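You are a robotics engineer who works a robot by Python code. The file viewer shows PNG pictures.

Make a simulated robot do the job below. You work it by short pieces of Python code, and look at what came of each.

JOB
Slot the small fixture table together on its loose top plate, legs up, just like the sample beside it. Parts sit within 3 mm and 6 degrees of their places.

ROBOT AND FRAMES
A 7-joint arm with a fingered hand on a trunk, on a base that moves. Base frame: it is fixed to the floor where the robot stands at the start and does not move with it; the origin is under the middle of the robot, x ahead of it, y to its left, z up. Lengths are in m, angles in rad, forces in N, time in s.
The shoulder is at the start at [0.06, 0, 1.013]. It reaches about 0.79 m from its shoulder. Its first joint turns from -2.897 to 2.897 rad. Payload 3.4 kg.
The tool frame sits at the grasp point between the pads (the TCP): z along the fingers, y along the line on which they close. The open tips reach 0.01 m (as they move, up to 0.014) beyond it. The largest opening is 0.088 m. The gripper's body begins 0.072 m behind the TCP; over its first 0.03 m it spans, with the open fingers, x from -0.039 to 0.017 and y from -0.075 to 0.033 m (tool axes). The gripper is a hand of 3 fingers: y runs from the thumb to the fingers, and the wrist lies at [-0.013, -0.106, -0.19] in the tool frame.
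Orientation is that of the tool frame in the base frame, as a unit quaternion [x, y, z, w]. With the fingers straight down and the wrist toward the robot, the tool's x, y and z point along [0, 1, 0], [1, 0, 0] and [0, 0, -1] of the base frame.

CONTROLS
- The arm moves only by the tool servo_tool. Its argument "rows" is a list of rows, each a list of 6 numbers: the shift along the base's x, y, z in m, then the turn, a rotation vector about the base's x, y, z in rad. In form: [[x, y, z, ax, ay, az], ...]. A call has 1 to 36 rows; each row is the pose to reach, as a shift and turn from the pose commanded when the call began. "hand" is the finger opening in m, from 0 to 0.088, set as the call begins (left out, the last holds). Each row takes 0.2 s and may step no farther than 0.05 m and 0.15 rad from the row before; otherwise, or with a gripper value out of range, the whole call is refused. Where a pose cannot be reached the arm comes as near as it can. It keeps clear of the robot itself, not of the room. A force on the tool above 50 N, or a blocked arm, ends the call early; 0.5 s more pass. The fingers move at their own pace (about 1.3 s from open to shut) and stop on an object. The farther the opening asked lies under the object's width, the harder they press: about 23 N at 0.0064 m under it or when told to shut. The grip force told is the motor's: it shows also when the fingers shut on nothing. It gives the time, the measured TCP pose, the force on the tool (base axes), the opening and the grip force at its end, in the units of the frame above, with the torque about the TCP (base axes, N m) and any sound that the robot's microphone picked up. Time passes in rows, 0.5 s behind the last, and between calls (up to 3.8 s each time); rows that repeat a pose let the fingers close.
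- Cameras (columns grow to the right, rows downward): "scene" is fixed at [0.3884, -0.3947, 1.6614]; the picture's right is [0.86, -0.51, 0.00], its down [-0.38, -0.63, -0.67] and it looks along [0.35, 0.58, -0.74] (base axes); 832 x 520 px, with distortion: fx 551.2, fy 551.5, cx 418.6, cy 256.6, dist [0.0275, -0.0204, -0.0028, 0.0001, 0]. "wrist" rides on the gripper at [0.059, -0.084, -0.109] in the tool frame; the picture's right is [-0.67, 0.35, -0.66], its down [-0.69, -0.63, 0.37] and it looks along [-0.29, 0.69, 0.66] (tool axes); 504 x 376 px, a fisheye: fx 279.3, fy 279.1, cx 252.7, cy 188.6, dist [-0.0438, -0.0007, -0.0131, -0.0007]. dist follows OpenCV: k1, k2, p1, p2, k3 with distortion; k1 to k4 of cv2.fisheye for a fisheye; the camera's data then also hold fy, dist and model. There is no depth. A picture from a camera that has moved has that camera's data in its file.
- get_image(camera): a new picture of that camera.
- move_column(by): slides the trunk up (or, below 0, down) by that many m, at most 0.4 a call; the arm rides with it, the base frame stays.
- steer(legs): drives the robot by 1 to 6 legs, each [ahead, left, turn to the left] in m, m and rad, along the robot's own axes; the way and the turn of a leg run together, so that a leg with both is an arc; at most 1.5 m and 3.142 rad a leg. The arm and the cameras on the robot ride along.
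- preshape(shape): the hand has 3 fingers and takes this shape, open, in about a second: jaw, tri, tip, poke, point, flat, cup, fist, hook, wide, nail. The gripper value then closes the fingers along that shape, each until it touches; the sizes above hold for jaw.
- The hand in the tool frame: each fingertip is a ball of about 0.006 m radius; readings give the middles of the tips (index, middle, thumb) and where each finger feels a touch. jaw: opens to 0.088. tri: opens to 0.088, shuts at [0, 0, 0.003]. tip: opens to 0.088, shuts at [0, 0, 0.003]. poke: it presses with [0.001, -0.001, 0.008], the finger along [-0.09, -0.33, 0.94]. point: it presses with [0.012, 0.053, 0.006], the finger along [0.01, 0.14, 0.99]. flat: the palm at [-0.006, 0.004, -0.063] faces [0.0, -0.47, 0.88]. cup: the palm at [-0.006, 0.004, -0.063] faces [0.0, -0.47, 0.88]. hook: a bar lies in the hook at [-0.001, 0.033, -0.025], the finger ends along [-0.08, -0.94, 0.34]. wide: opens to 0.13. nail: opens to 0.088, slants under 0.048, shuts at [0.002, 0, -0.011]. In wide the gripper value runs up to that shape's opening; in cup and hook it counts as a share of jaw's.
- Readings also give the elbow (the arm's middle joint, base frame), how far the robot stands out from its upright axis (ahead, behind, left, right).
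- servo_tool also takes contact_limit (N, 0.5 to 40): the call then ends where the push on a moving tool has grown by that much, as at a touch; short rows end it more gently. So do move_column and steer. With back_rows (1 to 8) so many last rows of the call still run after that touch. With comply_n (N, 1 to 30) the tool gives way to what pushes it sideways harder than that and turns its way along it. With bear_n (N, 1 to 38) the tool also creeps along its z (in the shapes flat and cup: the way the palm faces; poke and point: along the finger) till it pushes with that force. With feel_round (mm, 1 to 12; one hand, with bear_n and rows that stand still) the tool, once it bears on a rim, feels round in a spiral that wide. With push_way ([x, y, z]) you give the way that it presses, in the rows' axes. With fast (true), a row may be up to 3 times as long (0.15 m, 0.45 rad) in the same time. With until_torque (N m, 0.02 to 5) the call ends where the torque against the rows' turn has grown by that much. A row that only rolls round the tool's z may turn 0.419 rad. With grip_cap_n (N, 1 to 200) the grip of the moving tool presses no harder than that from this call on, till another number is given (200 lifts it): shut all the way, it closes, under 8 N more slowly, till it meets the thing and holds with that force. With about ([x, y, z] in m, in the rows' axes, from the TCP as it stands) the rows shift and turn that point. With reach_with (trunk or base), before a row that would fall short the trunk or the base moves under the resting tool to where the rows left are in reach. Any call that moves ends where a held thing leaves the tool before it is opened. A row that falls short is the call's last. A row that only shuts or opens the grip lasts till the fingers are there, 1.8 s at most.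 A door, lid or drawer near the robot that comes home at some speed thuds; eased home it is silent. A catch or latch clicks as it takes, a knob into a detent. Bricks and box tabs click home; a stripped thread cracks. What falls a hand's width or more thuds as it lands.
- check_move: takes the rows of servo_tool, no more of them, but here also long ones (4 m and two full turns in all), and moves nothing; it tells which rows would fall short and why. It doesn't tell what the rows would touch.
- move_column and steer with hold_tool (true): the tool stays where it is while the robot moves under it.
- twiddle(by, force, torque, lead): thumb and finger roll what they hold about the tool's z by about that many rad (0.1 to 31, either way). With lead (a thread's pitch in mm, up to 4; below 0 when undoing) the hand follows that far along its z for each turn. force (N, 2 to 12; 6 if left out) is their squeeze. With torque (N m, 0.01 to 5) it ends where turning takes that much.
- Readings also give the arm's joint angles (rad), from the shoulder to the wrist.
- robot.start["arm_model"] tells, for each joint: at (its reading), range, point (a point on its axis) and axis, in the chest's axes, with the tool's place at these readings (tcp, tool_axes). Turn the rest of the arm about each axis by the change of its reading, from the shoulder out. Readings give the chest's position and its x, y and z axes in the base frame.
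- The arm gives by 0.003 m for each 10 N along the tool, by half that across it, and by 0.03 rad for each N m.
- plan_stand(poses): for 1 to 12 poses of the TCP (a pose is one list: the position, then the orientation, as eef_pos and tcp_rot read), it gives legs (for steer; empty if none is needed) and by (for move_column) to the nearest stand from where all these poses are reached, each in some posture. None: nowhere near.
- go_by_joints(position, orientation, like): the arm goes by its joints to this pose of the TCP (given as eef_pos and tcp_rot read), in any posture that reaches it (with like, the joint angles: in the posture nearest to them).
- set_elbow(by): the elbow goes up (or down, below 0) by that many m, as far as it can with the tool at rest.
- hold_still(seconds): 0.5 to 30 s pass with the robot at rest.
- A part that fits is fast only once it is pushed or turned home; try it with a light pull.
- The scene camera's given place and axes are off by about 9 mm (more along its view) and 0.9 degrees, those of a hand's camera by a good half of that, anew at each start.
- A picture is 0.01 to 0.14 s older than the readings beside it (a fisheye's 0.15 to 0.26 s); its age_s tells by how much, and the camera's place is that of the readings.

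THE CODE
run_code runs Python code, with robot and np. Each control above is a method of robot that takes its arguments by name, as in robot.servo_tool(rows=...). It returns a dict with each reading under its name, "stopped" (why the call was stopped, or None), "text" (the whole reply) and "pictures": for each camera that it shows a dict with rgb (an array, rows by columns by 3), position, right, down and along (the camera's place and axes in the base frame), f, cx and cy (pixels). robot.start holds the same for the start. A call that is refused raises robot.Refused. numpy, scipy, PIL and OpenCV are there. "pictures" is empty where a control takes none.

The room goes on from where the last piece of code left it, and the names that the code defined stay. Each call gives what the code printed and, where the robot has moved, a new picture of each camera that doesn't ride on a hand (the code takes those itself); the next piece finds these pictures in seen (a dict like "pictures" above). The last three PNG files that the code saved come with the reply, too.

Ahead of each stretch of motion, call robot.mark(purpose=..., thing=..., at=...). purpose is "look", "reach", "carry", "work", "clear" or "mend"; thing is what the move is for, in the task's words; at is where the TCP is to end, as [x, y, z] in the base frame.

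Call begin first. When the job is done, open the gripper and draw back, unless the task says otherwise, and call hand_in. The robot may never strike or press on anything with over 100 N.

Request:
begin()

```text
The code runs in /workdir/runs/start0.
time: 0.0
eef_pos: [0.302, -0.2496, 1.0358]
tcp_rot: [0.707, 0.707, 0.0, 0.0]
force: [0.3, -0.3, 0.0]
wrist_torque: [0.0, 0.05, -0.02]
opening: 0.0874
grasp_force: 0.1
shape: jaw
fingertips: [[0.0048, 0.049, 0.0019], [-0.0092, 0.05, 0.0032], [-0.0001, -0.0505, 0.0011]]
joint angles: [1.119, -0.175, 0.026, 2.016, 0.66, 1.072, -1.349]
elbow: [0.0551, 0.0126, 1.2748]
trunk travel left (down, up): [-0.486, 0.104]
robot x, y, heading: [-0.0002, 0.0001, 0.0]
stands out: [0.366, 0.245, 0.245, 0.307]
chest position: [-0.0013, 0.0007, 1.0133]
chest axes: [[1.0, 0.0, 0.0007], [0.0, 1.0, -0.0002], [-0.0007, 0.0002, 1.0]]
at 0 s; pictures: scene
```

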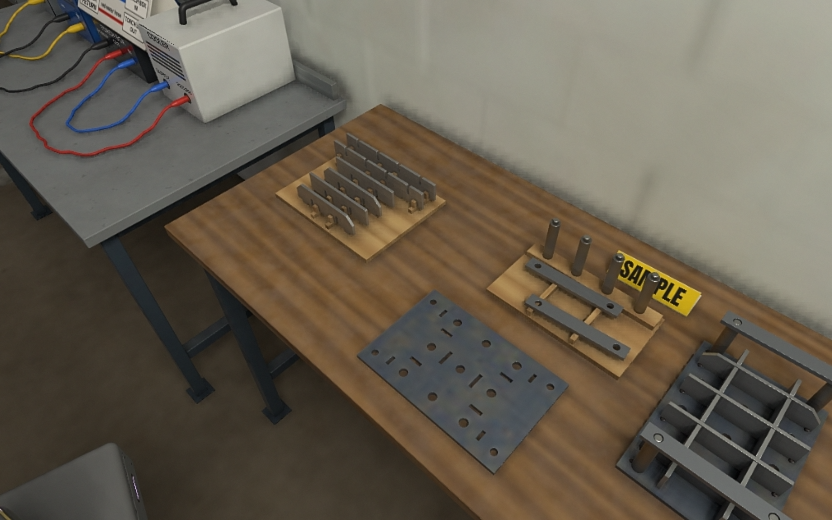

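```python
import numpy as np, cv2
from PIL import Image
print(robot.start.keys())
for k,v in robot.start.items():
    if k not in('pictures','text'): print(k, v)
s=robot.start['pictures']['scene']
print({k:v for k,v in s.items() if k!='rgb'})
img=s['rgb']
def crop(img,x0,y0,x1,y1,z,name):
    c=cv2.resize(img[y0:y1,x0:x1],None,fx=z,fy=z,interpolation=cv2.INTER_CUBIC)
    Image.fromarray(c).save(name)
crop(img,260,110,470,280,6,'a.png')
crop(img,470,190,832,520,4,'b.png')
w=robot.get_image(camera='wrist')
print(w.keys())
print({k:v for k,v in w['pictures']['wrist'].items() if k!='rgb'})
Image.fromarray(w['pictures']['wrist']['rgb']).resize((1008,752)).save('c.png')
```

```text
dict_keys(['stopped', 'text', 'time', 'eef_pos', 'tcp_rot', 'force', 'wrist_torque', 'opening', 'grasp_force', 'shape', 'fingertips', 'joint angles', 'elbow', 'trunk travel left (down, up)', 'robot x, y, heading', 'stands out', 'chest position', 'chest axes', 'pictures', 'arm_model'])
stopped None
time 0.0
eef_pos [0.302, -0.2496, 1.0358]
tcp_rot [0.707, 0.707, 0.0, 0.0]
force [0.3, -0.3, 0.0]
wrist_torque [0.0, 0.05, -0.02]
opening 0.0874
grasp_force 0.1
shape jaw
fingertips [[0.0048, 0.049, 0.0019], [-0.0092, 0.05, 0.0032], [-0.0001, -0.0505, 0.0011]]
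joint angles [1.119, -0.175, 0.026, 2.016, 0.66, 1.072, -1.349]
elbow [0.0551, 0.0126, 1.2748]
trunk travel left (down, up) [-0.486, 0.104]
robot x, y, heading [-0.0002, 0.0001, 0.0]
stands out [0.366, 0.245, 0.245, 0.307]
chest position [-0.0013, 0.0007, 1.0133]
chest axes [[1.0, 0.0, 0.0007], [0.0, 1.0, -0.0002], [-0.0007, 0.0002, 1.0]]
arm_model {'at': [1.11806, -0.17523, 0.02566, 2.01551, 0.65956, 1.07146, -1.34914], 'range': [[-2.86234, 2.86234], [-1.46608, 2.05949], [-2.56563, 2.56563], [0.03491, 2.56563], [-2.86234, 2.86234], [-2.00713, 2.00713], [-3.00197, 3.00197]], 'point': [[0.0606, -0.0002, -0.1532], [0.0607, -0.0003, 0.0003], [0.0548, 0.012, 0.0772], [0.0566, 0.0106, 0.2627], [0.1049, -0.0826, 0.2692], [0.1983, -0.2635, 0.2128], [0.2404, -0.2635, 0.1569]], 'axis': [[-0.0007, 0.0002, -1.0], [0.8993, 0.4374, -0.0005], [-0.0756, 0.1565, 0.9848], [0.8879, 0.46, -0.005], [0.4421, -0.8564, -0.2668], [0.7795, 0.2197, 0.5866], [0.6012, 0.0002, -0.7991]], 'slides': [False, False, False, False, False, False, False], 'tcp': [0.304, -0.2507, 0.0229], 'tool_axes': [[0.0, 1.0, 0.0002], [1.0, 0.0, -0.0007], [-0.0007, 0.0002, -1.0]]}
{'position': array([ 0.3884, -0.3947,  1.6614]), 'right': array([ 0.8581, -0.5134,  0.    ]), 'down': array([-0.3793, -0.6339, -0.674 ]), 'along': array([ 0.3461,  0.5784, -0.7387]), 'f': 551.2, 'cx': 418.6, 'cy': 256.6, 'fy': 551.5, 'dist': array([ 0.0275, -0.0204, -0.0028,  0.0001,  0.    ]), 'model': 'radial', 'age_s': 0.099}
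dict_keys(['stopped', 'text', 'taken', 'pictures'])
{'position': array([ 0.2177, -0.1906,  1.1454]), 'right': array([ 0.3489, -0.6693,  0.656 ]), 'down': array([-0.6287, -0.6862, -0.3657]), 'along': array([ 0.6949, -0.2848, -0.6603]), 'f': 279.3, 'cx': 252.7, 'cy': 188.6, 'fy': 279.1, 'dist': array([-0.0438, -0.0007, -0.0131, -0.0007]), 'model': 'fisheye', 'age_s': 0.223}
at 0 s; pictures: a.png, b.png, c.png
```

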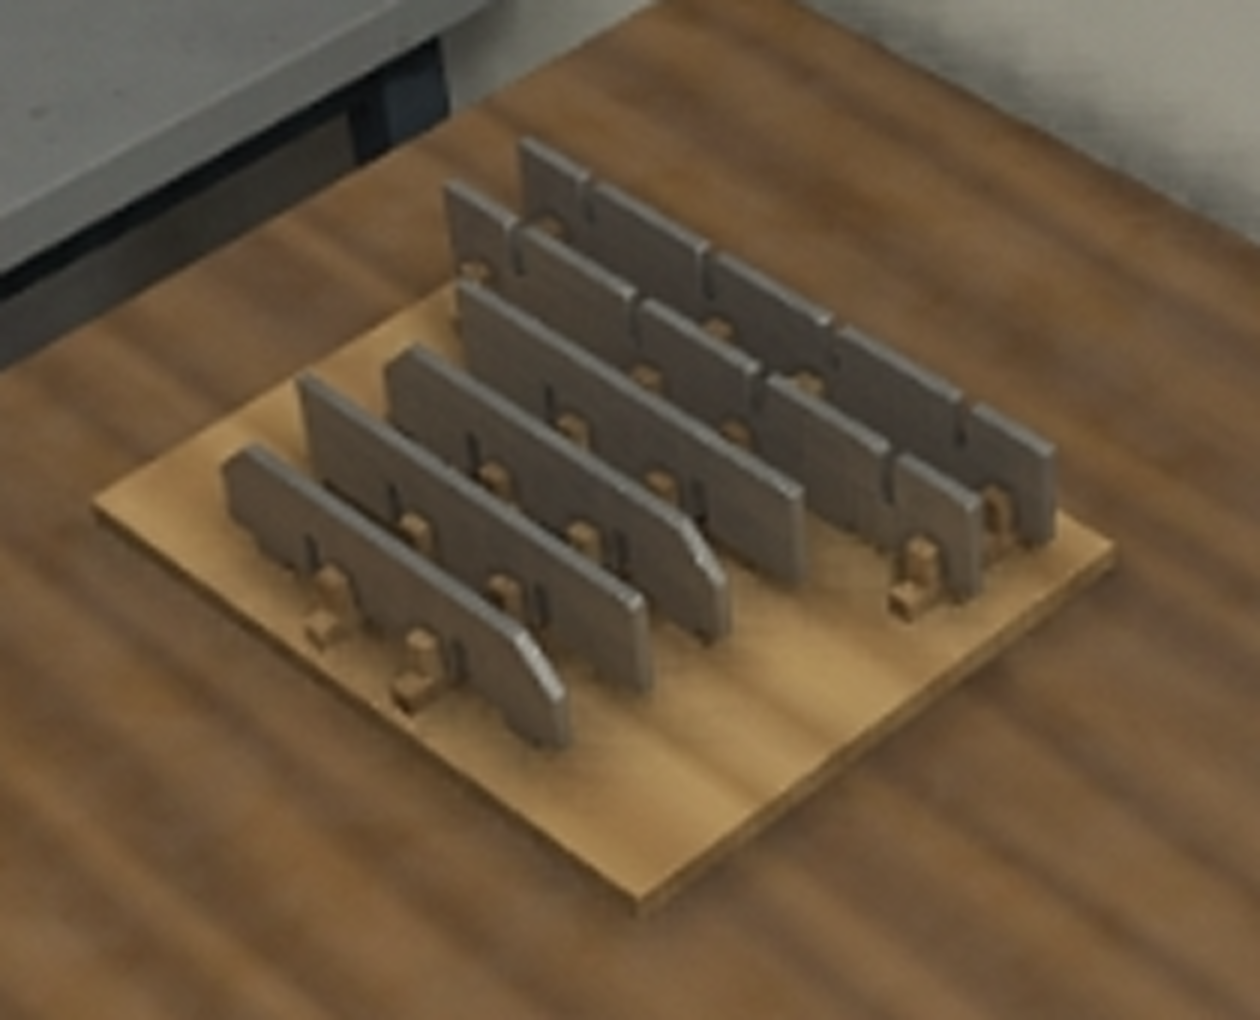

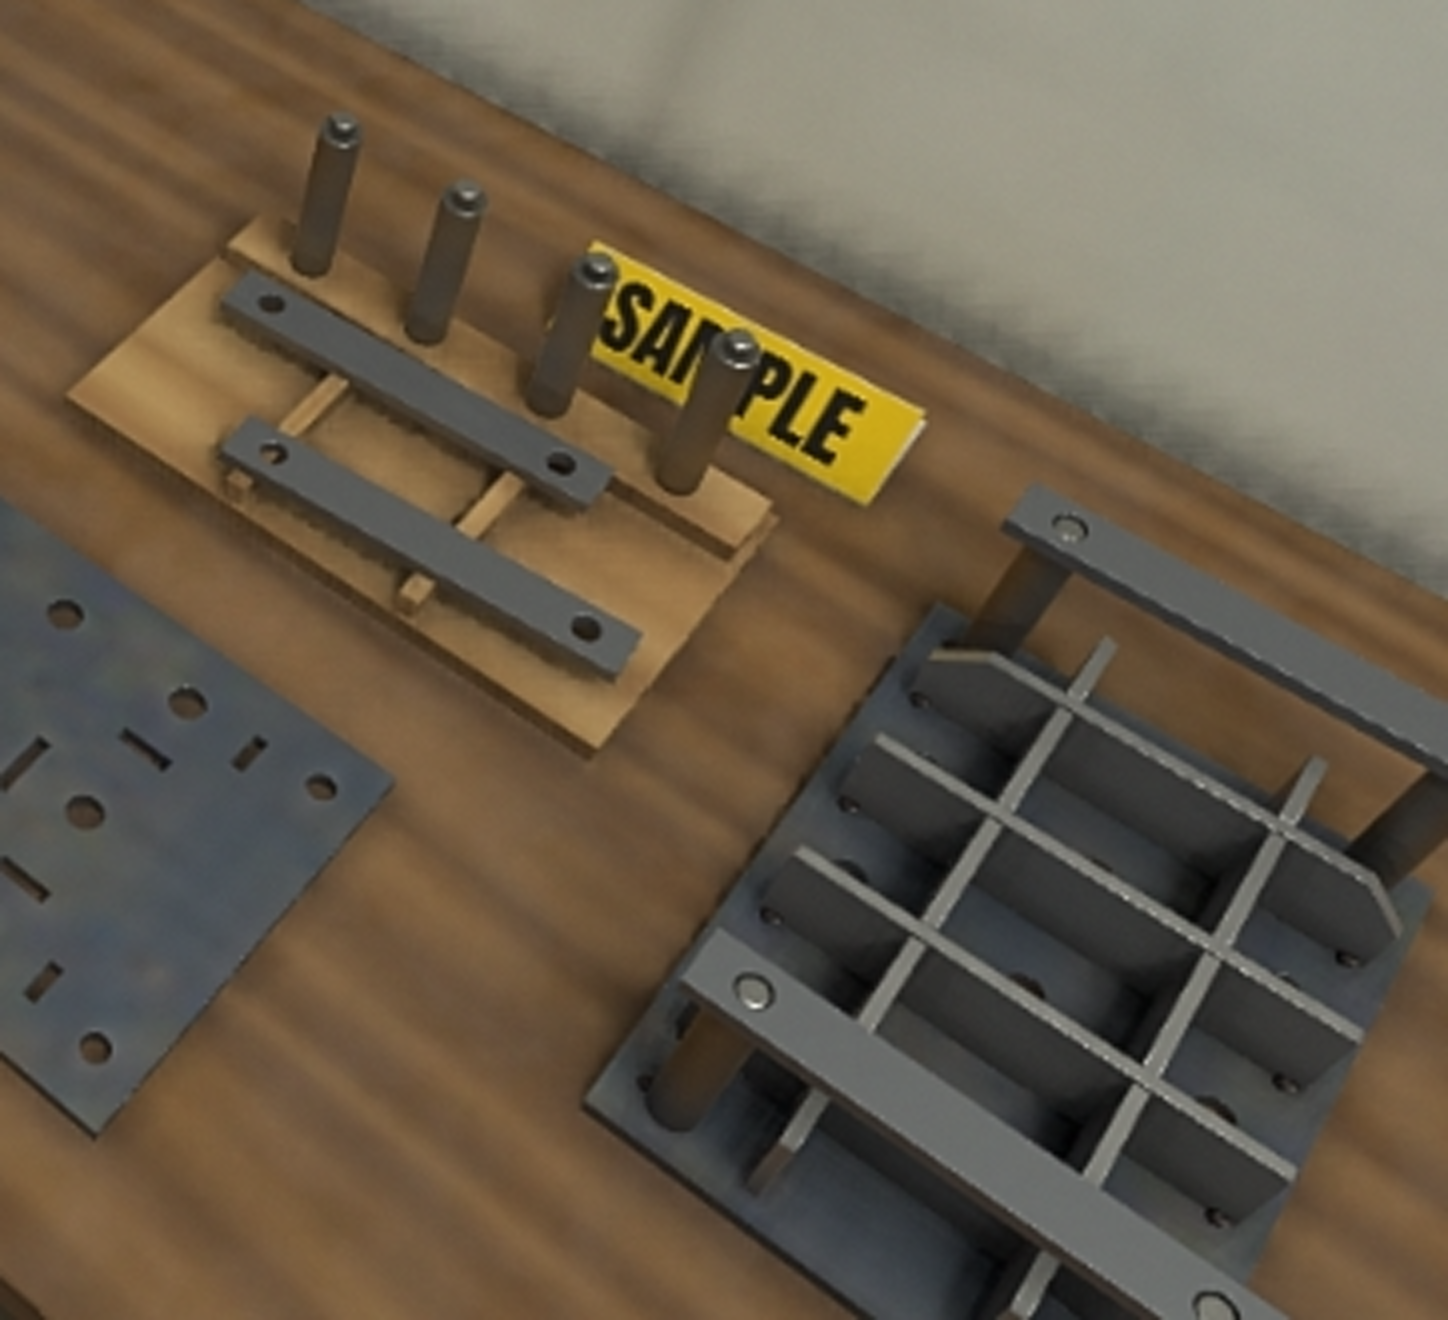

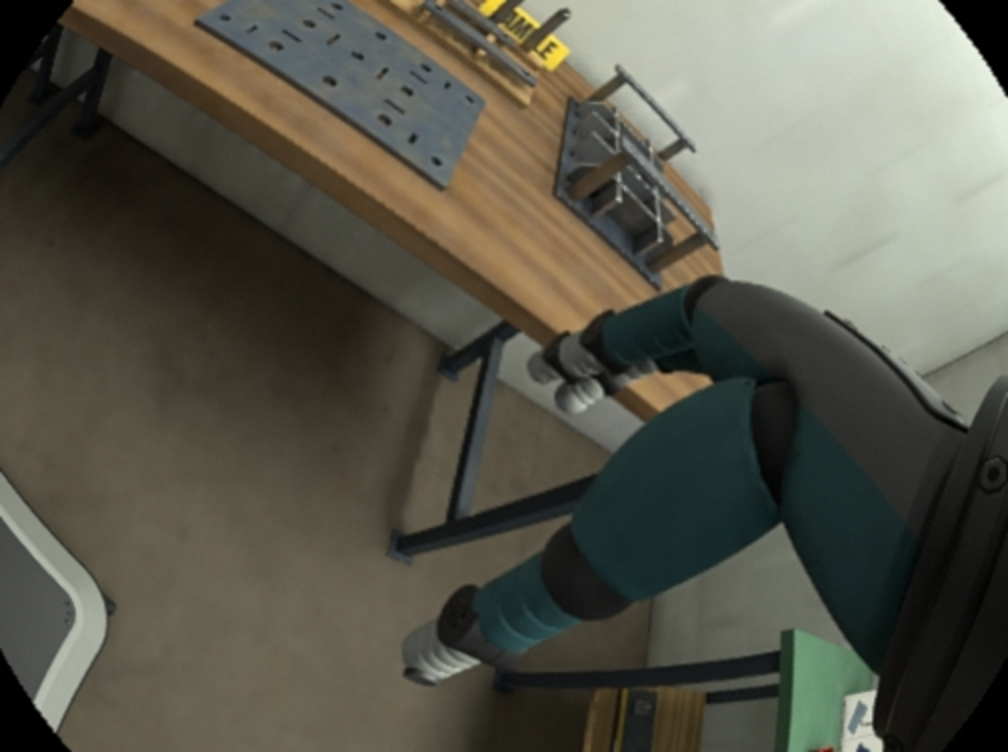

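```python
from scipy.spatial.transform import Rotation as Rot
from scipy.optimize import least_squares
S0=robot.start['pictures']['scene']; W0=w['pictures']['wrist']
def Rcam(c):
    M=np.array([c['right'],c['down'],c['along']],float)
    U,_,Vt=np.linalg.svd(M); return U@Vt
def K(c): return np.array([[c['f'],0,c['cx']],[0,c['fy'],c['cy']],[0,0,1.]])
def proj(c,P):
    P=np.atleast_2d(np.array(P,float)); X=(P-c['position'])@Rcam(c).T
    if c['model']=='fisheye':
        r=np.hypot(X[:,0],X[:,1]); th=np.arctan2(r,X[:,2]); k=c['dist']
        td=th*(1+k[0]*th**2+k[1]*th**4+k[2]*th**6+k[3]*th**8)
        s=td/np.maximum(r,1e-12)
        return np.c_[c['f']*X[:,0]*s+c['cx'],c['fy']*X[:,1]*s+c['cy']]
    x=X[:,0]/X[:,2]; y=X[:,1]/X[:,2]; k1,k2,p1,p2,k3=c['dist']; r2=x*x+y*y
    f=1+k1*r2+k2*r2**2+k3*r2**3
    xd=x*f+2*p1*x*y+p2*(r2+2*x*x); yd=y*f+p1*(r2+2*y*y)+2*p2*x*y
    return np.c_[c['f']*xd+c['cx'],c['fy']*yd+c['cy']]
def ray(c,uv):
    uv=np.atleast_2d(np.array(uv,float)).reshape(-1,1,2)
    if c['model']=='fisheye':
        xd=(uv[:,0,0]-c['cx'])/c['f']; yd=(uv[:,0,1]-c['cy'])/c['fy']; td=np.hypot(xd,yd); th=td.copy(); k=c['dist']
        for _ in range(20):
            f=th*(1+k[0]*th**2+k[1]*th**4+k[2]*th**6+k[3]*th**8)-td
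            df=1+3*k[0]*th**2+5*k[1]*th**4+7*k[2]*th**6+9*k[3]*th**8
            th-=f/df
        s=np.sin(th)/np.maximum(td,1e-12); d=np.c_[xd*s,yd*s,np.cos(th)]
    else:
        n=cv2.undistortPoints(uv,K(c),np.array(c['dist'],float)).reshape(-1,2); d=np.c_[n,np.ones(len(n))]
    d=d@Rcam(c); return d/np.linalg.norm(d,axis=1,keepdims=True)
def onz(c,uv,z):
    d=ray(c,uv); t=(z-c['position'][2])/d[:,2]; return c['position']+d*t[:,None]
def tri(obs):
    A=np.zeros((3,3));b=np.zeros(3)
    for c,uv in obs:
        d=ray(c,uv)[0]; M=np.eye(3)-np.outer(d,d); A+=M; b+=M@c['position']
    P=np.linalg.solve(A,b)
    return P,[np.round(proj(c,P)[0]-uv,1) for c,uv in obs]
np.set_printoptions(precision=4,suppress=True,linewidth=150)
def crop(img,x0,y0,x1,y1,z,name,grid=10):
    c=cv2.resize(img[y0:y1,x0:x1],None,fx=z,fy=z,interpolation=cv2.INTER_CUBIC).copy()
    if grid:
        for x in range((x0//grid+1)*grid,x1,grid):
            X=int((x-x0+.5)*z); cv2.line(c,(X,0),(X,8),(255,255,0),1)
            if x%(2*grid)==0: cv2.putText(c,str(x),(X-14,22),0,.45,(255,255,0),1)
        for y in range((y0//grid+1)*grid,y1,grid):
            Y=int((y-y0+.5)*z); cv2.line(c,(0,Y),(8,Y),(255,255,0),1)
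            if y%(2*grid)==0: cv2.putText(c,str(y),(10,Y+5),0,.45,(255,255,0),1)
    Image.fromarray(c).save(name)
crop(img,350,280,580,480,6,'a.png')
crop(W0['rgb'],90,0,370,160,5,'b.png')
for a,b in [((358.5,356),(98,10.5)),((494,472),(222,94)),((568.5,385),(242,50)),((616,465),(277,96))]:
    print(tri([(S0,a),(W0,b)]))
```

```text
(array([0.5593, 0.1017, 0.8535]), [array([-3.2, -2.9]), array([2.1, 2.5])])
(array([ 0.6456, -0.1775,  0.8482]), [array([-1.4, -3.6]), array([1.1, 2.6])])
(array([ 0.8343, -0.124 ,  0.8504]), [array([-2.1, -3.5]), array([1.1, 2.3])])
(array([ 0.8072, -0.2622,  0.8483]), [array([-1.4, -3.3]), array([0.7, 1.9])])
at 0 s; pictures: a.png, b.png
```

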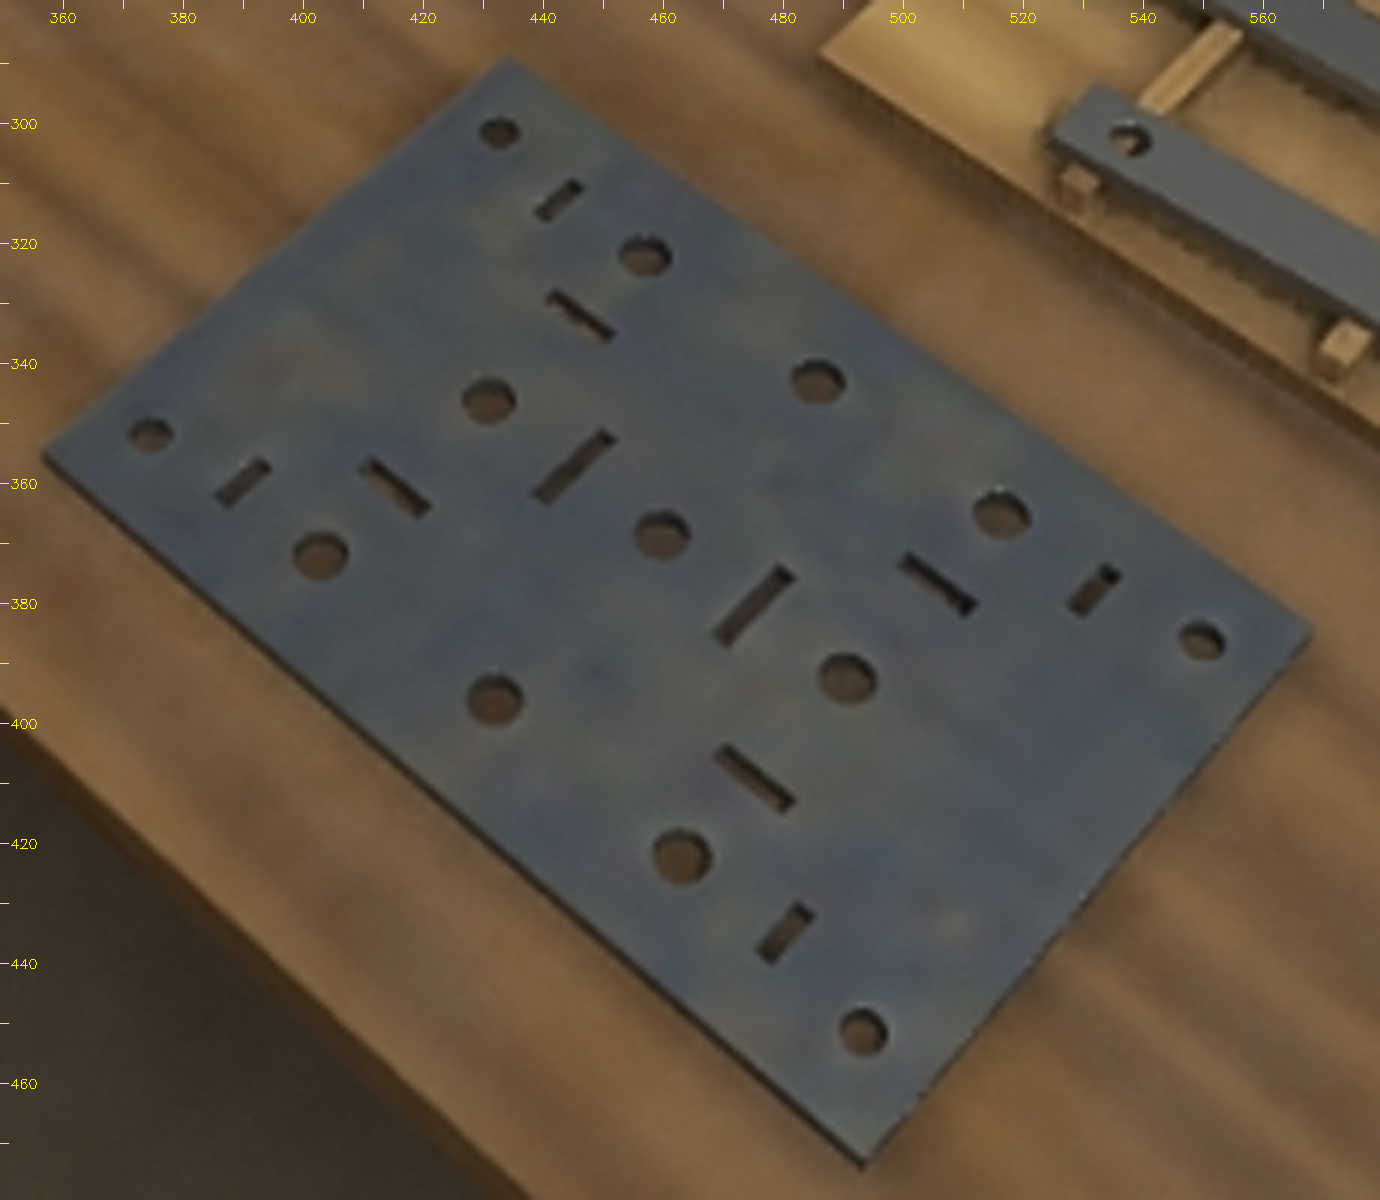

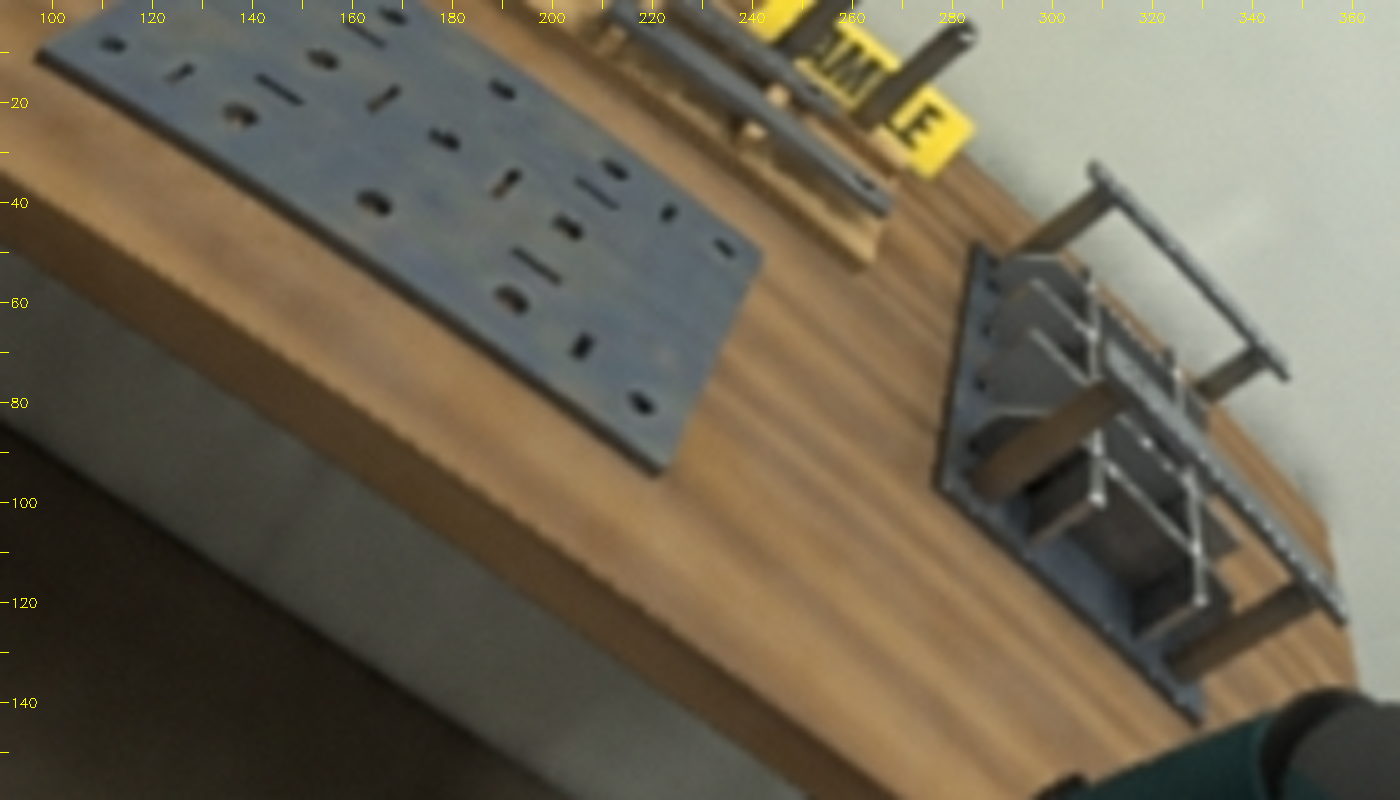

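```python
def ortho(c,z,x0,x1,y0,y1,res,name=None,grid=0.05):
    # up = +x, left = +y
    xs=np.arange(x1,x0,-res); ys=np.arange(y1,y0,-res)
    X,Y=np.meshgrid(xs,ys,indexing='ij')
    uv=proj(c,np.c_[X.ravel(),Y.ravel(),np.full(X.size,z)]).reshape(len(xs),len(ys),2).astype(np.float32)
    o=cv2.remap(c['rgb'],uv[...,0],uv[...,1],cv2.INTER_CUBIC)
    if grid:
        for x in np.arange(np.ceil(x0/grid)*grid,x1,grid):
            r=int(round((x1-x)/res)); cv2.line(o,(0,r),(10,r),(255,255,0),1); cv2.putText(o,'%.2f'%x,(12,r+4),0,.4,(255,255,0),1)
        for y in np.arange(np.ceil(y0/grid)*grid,y1,grid):
            r=int(round((y1-y)/res)); cv2.line(o,(r,0),(r,10),(255,255,0),1); cv2.putText(o,'%.2f'%y,(r-16,22),0,.4,(255,255,0),1)
    if name: Image.fromarray(o).save(name)
    return o
ortho(S0,0.85,0.42,1.25,-0.6,0.75,0.001,'a.png')
def px(x0,y0,z,X,Y): return (x0+X/z-.5,y0+Y/z-.5)
feat={'c1':(42,452),'c2':(510,56),'c3':(1313,630),'c4':(864,1160),
'L1':(150,436),'L2':(499,133),'L3':(1201,640),'L4':(863,1032),
'h11':(320,556),'h12':(489,401),'h13':(645,256),'h21':(495,700),'h22':(662,535),'h23':(818,382),'h31':(682,857),'h32':(847,678),'h33':(1001,515),
's1':(243,482),'s2':(559,200),'s3':(1094,590),'s4':(785,933),'m1':(573,466),'m2':(754,605),
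'l1':(395,486),'l2':(580,315),'l3':(937,584),'l4':(754,777)}
FP={k:px(350,280,6,*v) for k,v in feat.items()}
F={k:onz(S0,v,0.85)[0] for k,v in FP.items()}
cen=np.mean([F[k] for k in('L1','L2','L3','L4')],0)
u=(F['L1']+F['L2']-F['L3']-F['L4']);u/=np.linalg.norm(u); v=np.array([u[1],-u[0],0])
print(cen,u,v,np.degrees(np.arctan2(u[1],u[0])))
for k in F: print(k,F[k],np.round([(F[k]-cen)@u*1000,(F[k]-cen)@v*1000],1))
```

```text
[ 0.697  -0.0139  0.85  ] [-0.2807  0.9598  0.    ] [0.9598 0.2807 0.    ] 106.30420942950465
c1 [0.5602 0.0997 0.85  ] [147.5 -99.5]
c2 [0.752  0.1543 0.85  ] [146.1 100. ]
c3 [ 0.8334 -0.1297  0.85  ] [-149.4   98.3]
c4 [ 0.6423 -0.184   0.85  ] [-147.9 -100.2]
L1 [0.5891 0.0886 0.85  ] [128.7 -74.8]
L2 [0.7328 0.1301 0.85  ] [128.2  74.8]
L3 [ 0.8051 -0.1165  0.85  ] [-128.7   75. ]
L4 [ 0.6611 -0.158   0.85  ] [-128.2  -75. ]
h11 [0.6115 0.0296 0.85  ] [ 65.8 -69.9]
h12 [0.6788 0.0487 0.85  ] [65.2  0. ]
h13 [0.7458 0.0682 0.85  ] [65.2 69.9]
h21 [ 0.6301 -0.0329  0.85  ] [  0.5 -69.6]
h22 [ 0.6971 -0.0138  0.85  ] [0.1 0.1]
h23 [0.7642 0.0052 0.85  ] [-0.5 69.8]
h31 [ 0.6482 -0.0961  0.85  ] [-65.1 -69.9]
h32 [ 0.7154 -0.0763  0.85  ] [-65.    0.2]
h33 [ 0.7825 -0.0573  0.85  ] [-65.6  69.8]
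s1 [0.6046 0.0615 0.85  ] [ 98.3 -67.5]
s2 [0.7349 0.099  0.85  ] [97.7 68.1]
s3 [ 0.7898 -0.0894  0.85  ] [-98.5  67.9]
s4 [ 0.6593 -0.1268  0.85  ] [-97.7 -67.9]
m1 [0.6878 0.0179 0.85  ] [33.1  0.1]
m2 [ 0.7066 -0.0451  0.85  ] [-32.6   0.4]
l1 [0.641  0.0382 0.85  ] [ 65.8 -39.2]
l2 [0.7176 0.0603 0.85  ] [65.5 40.6]
l3 [ 0.7538 -0.0657  0.85  ] [-65.6  39.9]
l4 [ 0.6772 -0.0872  0.85  ] [-64.8 -39.6]
at 0 s; pictures: a.png
```

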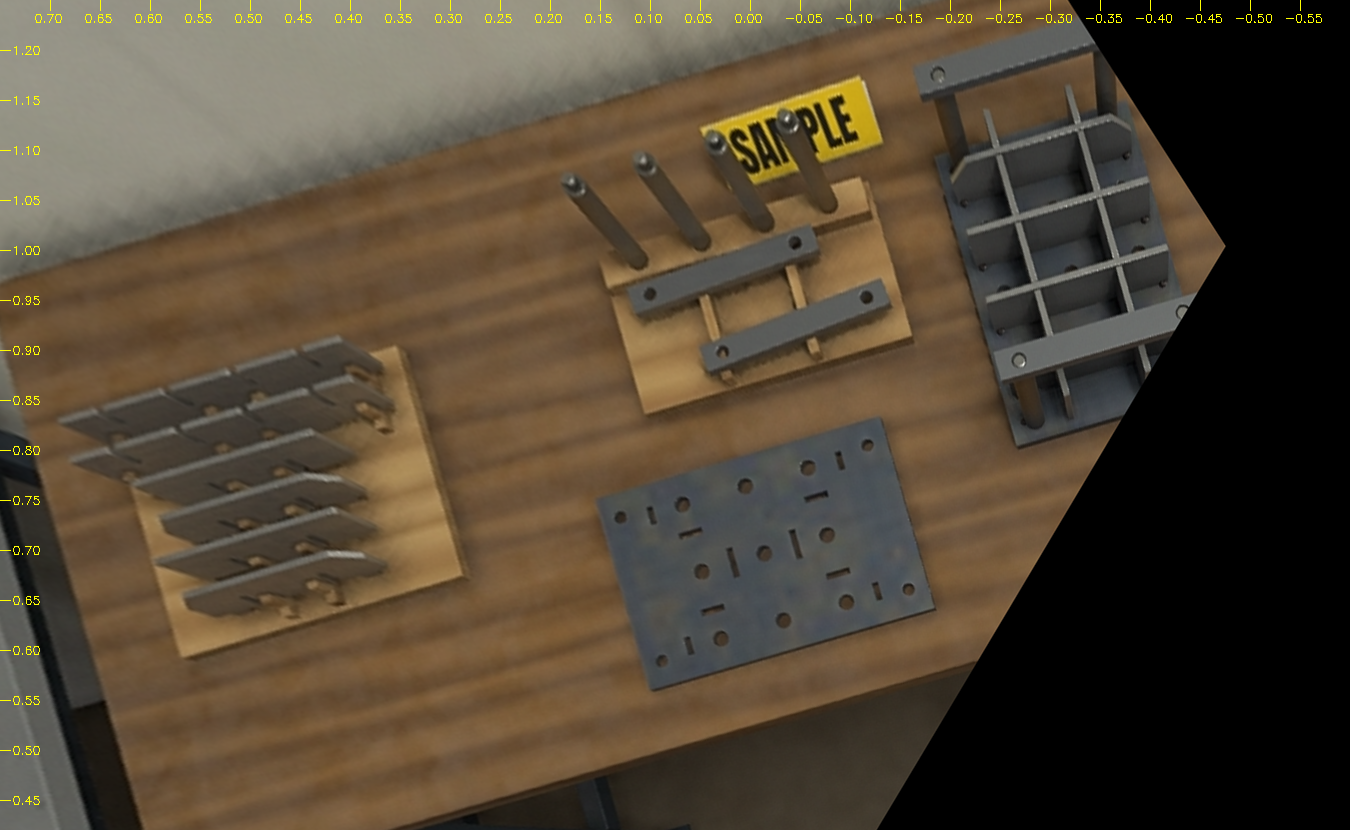

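```python
def pa(X,Y): return px(260,110,6,X,Y)
def pb(X,Y): return px(470,190,4,X,Y)
def zfor(c,a,b,L):
    d0=np.linalg.norm(onz(c,a,0.85)-onz(c,b,0.85)); h=c['position'][2]-0.85
    return c['position'][2]-h*L/d0
print('rib top z',zfor(S0,pa(591,180),pa(965,402),0.196),zfor(S0,pa(518,226),pa(890,452),0.196))
print('bar z',zfor(S0,pb(271,303),pb(562,463),0.15),zfor(S0,pb(273,453),pb(586,628),0.15), 'sample bar',zfor(S0,pb(753,990),pb(1215,1308),0.15))
TH=np.radians(16.3); V=np.array([np.cos(TH),np.sin(TH),0]); U=np.array([-np.sin(TH),np.cos(TH),0])
def vu(P): return np.array([P@V,P@U,P[2]])
def vert(c,top,bot,zb):
    B=onz(c,bot,zb)[0]; zs=np.arange(zb,zb+.2,.0002); e=np.linalg.norm(proj(c,np.c_[np.full(len(zs),B[0]),np.full(len(zs),B[1]),zs])-top,axis=1); i=e.argmin(); return B,zs[i]-zb,e[i]
for t,b in[((1050,450),(1048,545)),((976,503),(972,598)),((797,492),(797,582)),((640,598),(645,690))]: print('h',vert(S0,pa(*t),pa(*b),0.86))
for t,b in[((340,132),(311,262)),((464,198),(427,330)),((596,272),(548,402)),((738,349),(680,479))]: print('leg',vert(S0,pb(*t),pb(*b),0.865))
for n,a,b in[('A',(525,140),(1050,450)),('B',(450,183),(976,503)),('C',(465,283),(797,492)),('D',(412,345),(688,520)),('E',(303,375),(640,598)),('F',(250,445),(520,632))]:
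    A=onz(S0,pa(*a),0.9)[0];B=onz(S0,pa(*b),0.9)[0]; print(n,(A+B)/2,vu((A+B)/2),np.linalg.norm(A-B),np.degrees(np.arctan2(*(A-B)[1::-1])))
print('plate',vu(cen))
for n,p in[('bar1a',(271,303)),('bar1b',(562,463)),('bar2a',(273,453)),('bar2b',(586,628))]: print(n,vu(onz(S0,pb(*p),0.87)[0]))
for p in[(165,229),(480,519),(381,104),(830,330)]: print('table',vu(onz(S0,p,0.844)[0]))
for p in[(200,392),(275,415)]: print('tablefeet',vu(onz(S0,p,0.0)[0]))
for p in[(400,548),(447,367),(85,128),(45,95)]: print('feet w',vu(onz(W0,(p[0]/2,p[1]/2),0.0)[0]))
```

```text
rib top z 0.8989046301747283 0.8913453418041072
bar z 0.8738782010945548 0.8714123880225315 sample bar 0.9473654798397502
h (array([0.8775, 0.357 , 0.86  ]), np.float64(0.04439999999999511), np.float64(0.11207641187570526))
h (array([0.8395, 0.3471, 0.86  ]), np.float64(0.04439999999999511), np.float64(0.582387395094138))
h (array([0.7901, 0.3864, 0.86  ]), np.float64(0.041999999999995374), np.float64(0.7176665188031714))
h (array([0.7182, 0.3652, 0.86  ]), np.float64(0.042999999999995264), np.float64(0.6536526581267474))
leg (array([0.9797, 0.103 , 0.865 ]), np.float64(0.08759999999999035), np.float64(1.0611792628312195))
leg (array([0.9984, 0.0405, 0.865 ]), np.float64(0.08879999999999022), np.float64(1.4167065916119108))
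leg (array([ 1.0164, -0.0215,  0.865 ]), np.float64(0.08819999999999029), np.float64(1.004468861912631))
leg (array([ 1.0354, -0.0846,  0.865 ]), np.float64(0.08839999999999026), np.float64(1.3716579535965763))
A [0.8413 0.4927 0.9   ] [0.9458 0.2368 0.9   ] 0.2735789242374974 106.51817732348181
B [0.8042 0.4821 0.9   ] [0.9072 0.237  0.9   ] 0.27377420074305686 106.51663964397483
C [0.7681 0.4709 0.9   ] [0.8694 0.2364 0.9   ] 0.17319511281139022 106.4063726931923
D [0.7322 0.4625 0.9   ] [0.8326 0.2384 0.9   ] 0.14255178285765502 107.01215372135513
E [0.6955 0.4513 0.9   ] [0.7942 0.238  0.9   ] 0.17480263928005668 106.72984873531959
F [0.6586 0.441  0.9   ] [0.7559 0.2384 0.9   ] 0.14109446409011578 106.40680307278984
plate [ 0.6651 -0.209   0.85  ]
bar1a [ 0.9295 -0.1791  0.87  ]
bar1b [ 0.9381 -0.3296  0.87  ]
bar2a [ 0.855  -0.2315  0.87  ]
bar2b [ 0.8671 -0.3813  0.87  ]
table [0.5054 0.4605 0.844 ]
table [ 0.5032 -0.3813  0.844 ]
table [1.1453 0.4672 0.844 ]
table [ 1.1744 -0.6378  0.844 ]
tablefeet [0.433  0.6605 0.    ]
tablefeet [0.5512 0.4116 0.    ]
feet w [ 0.5358 -0.8452  0.    ]
feet w [ 1.0849 -0.8494  0.    ]
feet w [1.1012 0.4345 0.    ]
feet w [1.1193 0.6649 0.    ]
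at 0 s; pictures: none, as the robot has not moved
```

```python
AM=robot.start['arm_model']; q0=np.array(AM['at']); QR=np.array(AM['range']); AP=np.array(AM['point']); AX=np.array(AM['axis']); AX/=np.linalg.norm(AX,axis=1,keepdims=True)
T0=np.eye(4); T0[:3,:3]=np.array(AM['tool_axes']).T; T0[:3,3]=AM['tcp']
def rotm(a,t):
    Kx=np.array([[0,-a[2],a[1]],[a[2],0,-a[0]],[-a[1],a[0],0]]); return np.eye(3)+np.sin(t)*Kx+(1-np.cos(t))*Kx@Kx
def fk(q,full=False):
    T=np.eye(4); pts=[];axs=[]
    for i in range(7):
        pts.append(T[:3,:3]@AP[i]+T[:3,3]); axs.append(T[:3,:3]@AX[i])
        R=rotm(AX[i],q[i]-q0[i]); M=np.eye(4); M[:3,:3]=R; M[:3,3]=AP[i]-R@AP[i]; T=T@M
    return (T@T0,np.array(pts),np.array(axs)) if full else T@T0
def Rtool(yaw):  # fingers down, tool y along heading yaw
    y=np.array([np.cos(yaw),np.sin(yaw),0]); z=np.array([0,0,-1.]); return np.c_[np.cross(y,z),y,z]
def ik(p,R,qi,n=60):
    q=qi.copy()
    for _ in range(n):
        T,pts,axs=fk(q,True); e=np.r_[p-T[:3,3],0.3*Rot.from_matrix(R@T[:3,:3].T).as_rotvec()]
        if np.linalg.norm(e)<1e-5: break
        J=np.r_[np.cross(axs,T[:3,3]-pts).T,0.3*axs.T]
        dq=J.T@np.linalg.solve(J@J.T+1e-4*np.eye(6),e); m=np.abs(dq).max()
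        if m>.3: dq*=.3/m
        q=np.clip(q+dq,QR[:,0],QR[:,1])
    return q,np.linalg.norm(e)
print(AP, np.linalg.norm(AP[5]-AP[1]))
Tt,pts,axs=fk(q0,True); print('wrist in tool',T0[:3,:3].T@(AP[5]-T0[:3,3]),'j7 axis',T0[:3,:3].T@AX[6])
def P_(v,u,z): return V*v+U*u+np.array([0,0,z])
def quat(R): return Rot.from_matrix(R).as_quat()
tasks={'ribA':(0.946,0.237,0.89,0),'ribF':(0.756,0.238,0.89,0),'longnear':(0.625,-0.209,0.885,0),'longfar':(0.705,-0.209,0.885,0),
'cross1':(0.665,-0.111,0.885,-90),'cross4':(0.665,-0.307,0.885,-90),'leg1':(0.969,-0.176,0.94,0),'leg4':(0.97,-0.372,0.94,0),
'legp1':(0.59,-0.08,0.93,0),'legp2':(0.59,-0.337,0.93,0),'bar1':(0.934,-0.254,0.87,0),'barp1':(0.665,-0.08,0.945,-90),'barp2':(0.665,-0.337,0.945,-90)}
poses=[list(P_(*t[:3]))+list(quat(Rtool(TH+np.radians(t[3])))) for t in tasks.values()]
r=robot.plan_stand(poses=[[float(x) for x in p] for p in poses[:12]]); print(r['text'])
```

```text
[[ 0.0606 -0.0002 -0.1532]
 [ 0.0607 -0.0003  0.0003]
 [ 0.0548  0.012   0.0772]
 [ 0.0566  0.0106  0.2627]
 [ 0.1049 -0.0826  0.2692]
 [ 0.1983 -0.2635  0.2128]
 [ 0.2404 -0.2635  0.1569]] 0.3651907036056641
wrist in tool [-0.0128 -0.1058 -0.1898] j7 axis [0.     0.6018 0.7987]
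legs: None
by: None
at 0 s; pictures: scene
```

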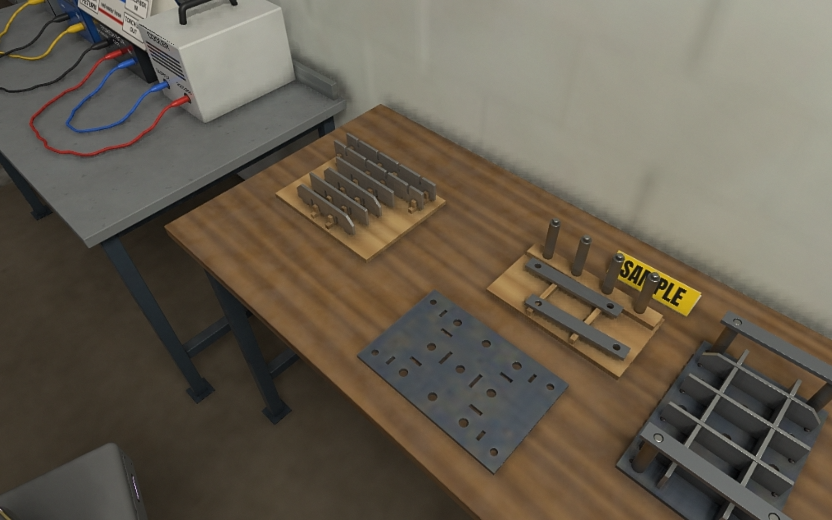

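```python
WT=np.array([-0.0128,-0.1058,-0.1898])
for sv,su in[(0.24,-0.03),(0.28,-0.03),(0.32,-0.03),(0.32,-0.06),(0.35,-0.05),(0.30,0.05),(0.3,-0.2)]:
    sh=P_(sv+0.06,su,1.08)
    print(sv,su,{k:round(float(np.linalg.norm(P_(*t[:3])+Rtool(TH+np.radians(t[3]))@WT-sh)),2) for k,t in tasks.items()})
names=list(tasks)
def ps(ks):
    r=robot.plan_stand(poses=[[float(x) for x in poses[names.index(k)]] for k in ks]); print(ks,r['text'].replace('\n',' '))
ps(['ribA']);ps(['ribA','ribF','longnear','longfar']);ps(['ribA','ribF','longnear','longfar','cross1','cross4']);ps(['leg1','leg4','legp1','legp2','bar1','barp1','barp2']);ps(['ribA','leg4'])
```

```text
0.24 -0.03 {'ribA': 0.6, 'ribF': 0.43, 'longnear': 0.29, 'longfar': 0.36, 'cross1': 0.35, 'cross4': 0.39, 'leg1': 0.59, 'leg4': 0.67, 'legp1': 0.2, 'legp2': 0.37, 'bar1': 0.58, 'barp1': 0.36, 'barp2': 0.41}
0.28 -0.03 {'ribA': 0.56, 'ribF': 0.4, 'longnear': 0.26, 'longfar': 0.32, 'cross1': 0.31, 'cross4': 0.36, 'leg1': 0.55, 'leg4': 0.63, 'legp1': 0.16, 'legp2': 0.35, 'bar1': 0.54, 'barp1': 0.32, 'barp2': 0.38}
0.32 -0.03 {'ribA': 0.53, 'ribF': 0.37, 'longnear': 0.24, 'longfar': 0.29, 'cross1': 0.27, 'cross4': 0.32, 'leg1': 0.51, 'leg4': 0.6, 'legp1': 0.13, 'legp2': 0.34, 'bar1': 0.51, 'barp1': 0.28, 'barp2': 0.34}
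0.32 -0.06 {'ribA': 0.54, 'ribF': 0.39, 'longnear': 0.21, 'longfar': 0.27, 'cross1': 0.28, 'cross4': 0.31, 'leg1': 0.5, 'leg4': 0.59, 'legp1': 0.12, 'legp2': 0.31, 'bar1': 0.49, 'barp1': 0.29, 'barp2': 0.33}
0.35 -0.05 {'ribA': 0.51, 'ribF': 0.37, 'longnear': 0.2, 'longfar': 0.26, 'cross1': 0.25, 'cross4': 0.29, 'leg1': 0.48, 'leg4': 0.57, 'legp1': 0.09, 'legp2': 0.31, 'bar1': 0.47, 'barp1': 0.26, 'barp2': 0.31}
0.3 0.05 {'ribA': 0.51, 'ribF': 0.34, 'longnear': 0.32, 'longfar': 0.36, 'cross1': 0.3, 'cross4': 0.39, 'leg1': 0.56, 'leg4': 0.67, 'legp1': 0.19, 'legp2': 0.42, 'bar1': 0.57, 'barp1': 0.3, 'barp2': 0.41}
0.3 -0.2 {'ribA': 0.64, 'ribF': 0.51, 'longnear': 0.16, 'longfar': 0.24, 'cross1': 0.35, 'cross4': 0.29, 'leg1': 0.51, 'leg4': 0.54, 'legp1': 0.17, 'legp2': 0.2, 'bar1': 0.47, 'barp1': 0.37, 'barp2': 0.3}
['ribA'] legs: [[0.3, 0.225, 0.0]] by: 0.1
['ribA', 'ribF', 'longnear', 'longfar'] legs: [[0.3, 0.225, 0.0]] by: 0.1
['ribA', 'ribF', 'longnear', 'longfar', 'cross1', 'cross4'] legs: [[0.3, 0.225, 0.0]] by: 0.1
['leg1', 'leg4', 'legp1', 'legp2', 'bar1', 'barp1', 'barp2'] legs: [[0.525, -0.075, 0.0], [0.0, 0.0, 0.524]] by: -0.1
['ribA', 'leg4'] legs: [[0.525, 0.075, 0.0], [0.0, 0.0, 0.262]] by: -0.1
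at 0 s; pictures: scene
```

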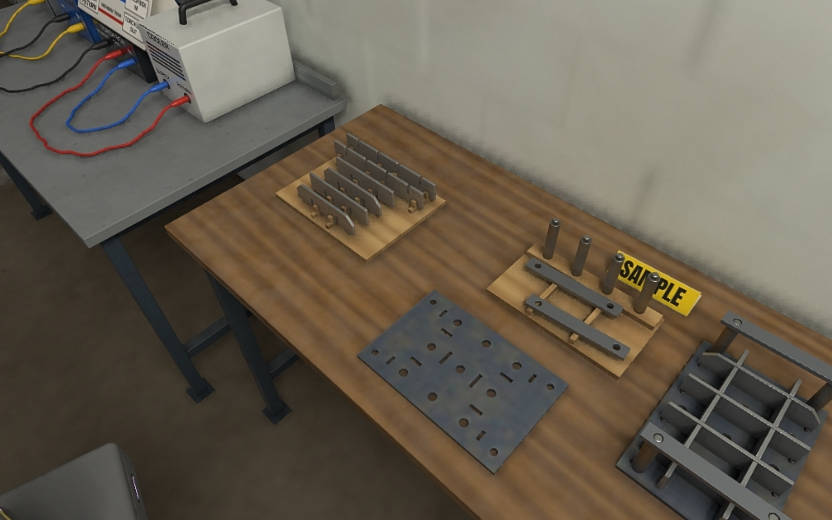

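```python
for z in(0.1,0.2,0.3,0.4): print(z,onz(S0,(118,446),z),onz(S0,(0,495),z),onz(W0,(52,305),z))
def chestT(sv,su,h,z=1.013):
    T=np.eye(4); T[:3,:3]=rotm([0,0,1],h); T[:3,3]=P_(sv,su,z); return T
def path_ik(C,seq,q):
    out=[]
    for name,(p,yaw) in seq:
        T=C@fk(q); p0=T[:3,3]; R0=T[:3,:3]; R1=Rtool(yaw); rv=Rot.from_matrix(R1@R0.T).as_rotvec(); worst=0
        for s in np.linspace(0,1,12)[1:]:
            pp=p0+(p-p0)*s; RR=Rot.from_rotvec(rv*s).as_matrix()@R0
            q,e=ik(C[:3,:3].T@(pp-C[:3,3]),C[:3,:3].T@RR,q); worst=max(worst,e)
        print(name,np.round(q,2),'err %.4f'%worst,'margin %.2f'%np.min(np.minimum(q-QR[:,0],QR[:,1]-q)))
    return q
def tk(k): t=tasks[k]; return (k,(P_(*t[:3]),TH+np.radians(t[3])))
q=path_ik(chestT(0.31,0.03,TH),[tk(k) for k in['ribA','longfar','ribA','longnear','ribF','cross4','ribF','cross1']],q0)
q=path_ik(chestT(0.31,-0.17,TH),[tk(k) for k in['leg4','legp2','leg1','legp1','bar1','barp2','bar1','barp1']],q)
```

```text
0.1 [[-0.0128  0.6353  0.1   ]] [[-0.317   0.6551  0.1   ]] [[ 0.1983 -0.1975  0.1   ]]
0.2 [[0.0129 0.5694 0.2   ]] [[-0.2718  0.5879  0.2   ]] [[ 0.2001 -0.1968  0.2   ]]
0.3 [[0.0386 0.5034 0.3   ]] [[-0.2266  0.5206  0.3   ]] [[ 0.202  -0.1962  0.3   ]]
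0.4 [[0.0643 0.4374 0.4   ]] [[-0.1814  0.4534  0.4   ]] [[ 0.2039 -0.1955  0.4   ]]
ribA [-0.03  0.88  0.62  1.19 -1.05  0.76  0.96] err 0.0000 margin 1.15
longfar [ 2.02  0.75  1.41  2.1  -0.62  0.45 -0.35] err 0.0000 margin 0.46
ribA [-0.08  0.86  0.54  1.19 -0.97  0.73  0.93] err 0.0000 margin 1.15
longnear [ 2.44  0.74  1.59  2.3  -0.46  0.48 -0.63] err 0.0000 margin 0.26
ribF [ 1.99 -0.24  2.57  2.1  -0.66  0.38  1.18] err 0.0238 margin 0.00
cross4 [ 2.86 -0.56  2.02  2.    0.02  0.44  0.89] err 0.0021 margin 0.00
ribF [ 1.58 -0.38  2.09  2.1  -0.14  0.31  0.75] err 0.0000 margin 0.47
cross1 [ 1.81 -0.59  1.54  2.34 -0.06  0.66  1.39] err 0.0000 margin 0.23
leg4 [ 2.86 -1.31  1.6   0.93  1.83  1.28 -0.88] err 0.1192 margin 0.00
legp2 [ 2.44 -1.09  1.09  2.55  1.53  1.65 -1.93] err 0.0000 margin 0.02
leg1 [ 2.49 -1.36  1.46  1.23  1.78  1.21 -0.64] err 0.0000 margin 0.11
legp1 [ 0.63 -1.47  0.86  2.57  1.12  1.08 -0.44] err 0.1218 margin 0.00
bar1 [ 2.64 -1.    2.04  1.48  1.49  0.81 -1.04] err 0.0039 margin 0.22
barp2 [ 2.01 -1.31  1.23  2.24  0.88  1.07  0.45] err 0.0000 margin 0.16
bar1 [ 2.68 -0.94  2.12  1.48  1.42  0.76 -1.03] err 0.0000 margin 0.18
barp1 [ 1.39 -1.45  1.25  2.02  0.71  1.57  1.18] err 0.0000 margin 0.01
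at 0 s; pictures: none, as the robot has not moved
```

```python
g=lambda im,gam=0.6:(255*(im/255.)**gam).astype(np.uint8)
crop(g(S0['rgb']),0,400,220,520,6,'a.png')
crop(g(W0['rgb']),0,200,140,376,6,'b.png')
for z in(0.3,0.7,0.8,0.86,0.9,1.0,1.1): print(z,onz(S0,[(112,444),(0,495),(137,518)],z)[:,:2].ravel())
```

```text
0.3 [ 0.0266  0.5167 -0.2266  0.5206  0.0419  0.3002]
0.7 [ 0.1329  0.2489 -0.0459  0.2517  0.1437  0.096 ]
0.8 [ 0.1595  0.1819 -0.0007  0.1845  0.1691  0.045 ]
0.86 [0.1754 0.1418 0.0264 0.1441 0.1844 0.0143]
0.9 [ 0.1861  0.115   0.0444  0.1172  0.1946 -0.0061]
1.0 [ 0.2126  0.0481  0.0896  0.05    0.2201 -0.0571]
1.1 [ 0.2392 -0.0189  0.1348 -0.0172  0.2455 -0.1082]
at 0 s; pictures: a.png, b.png
```

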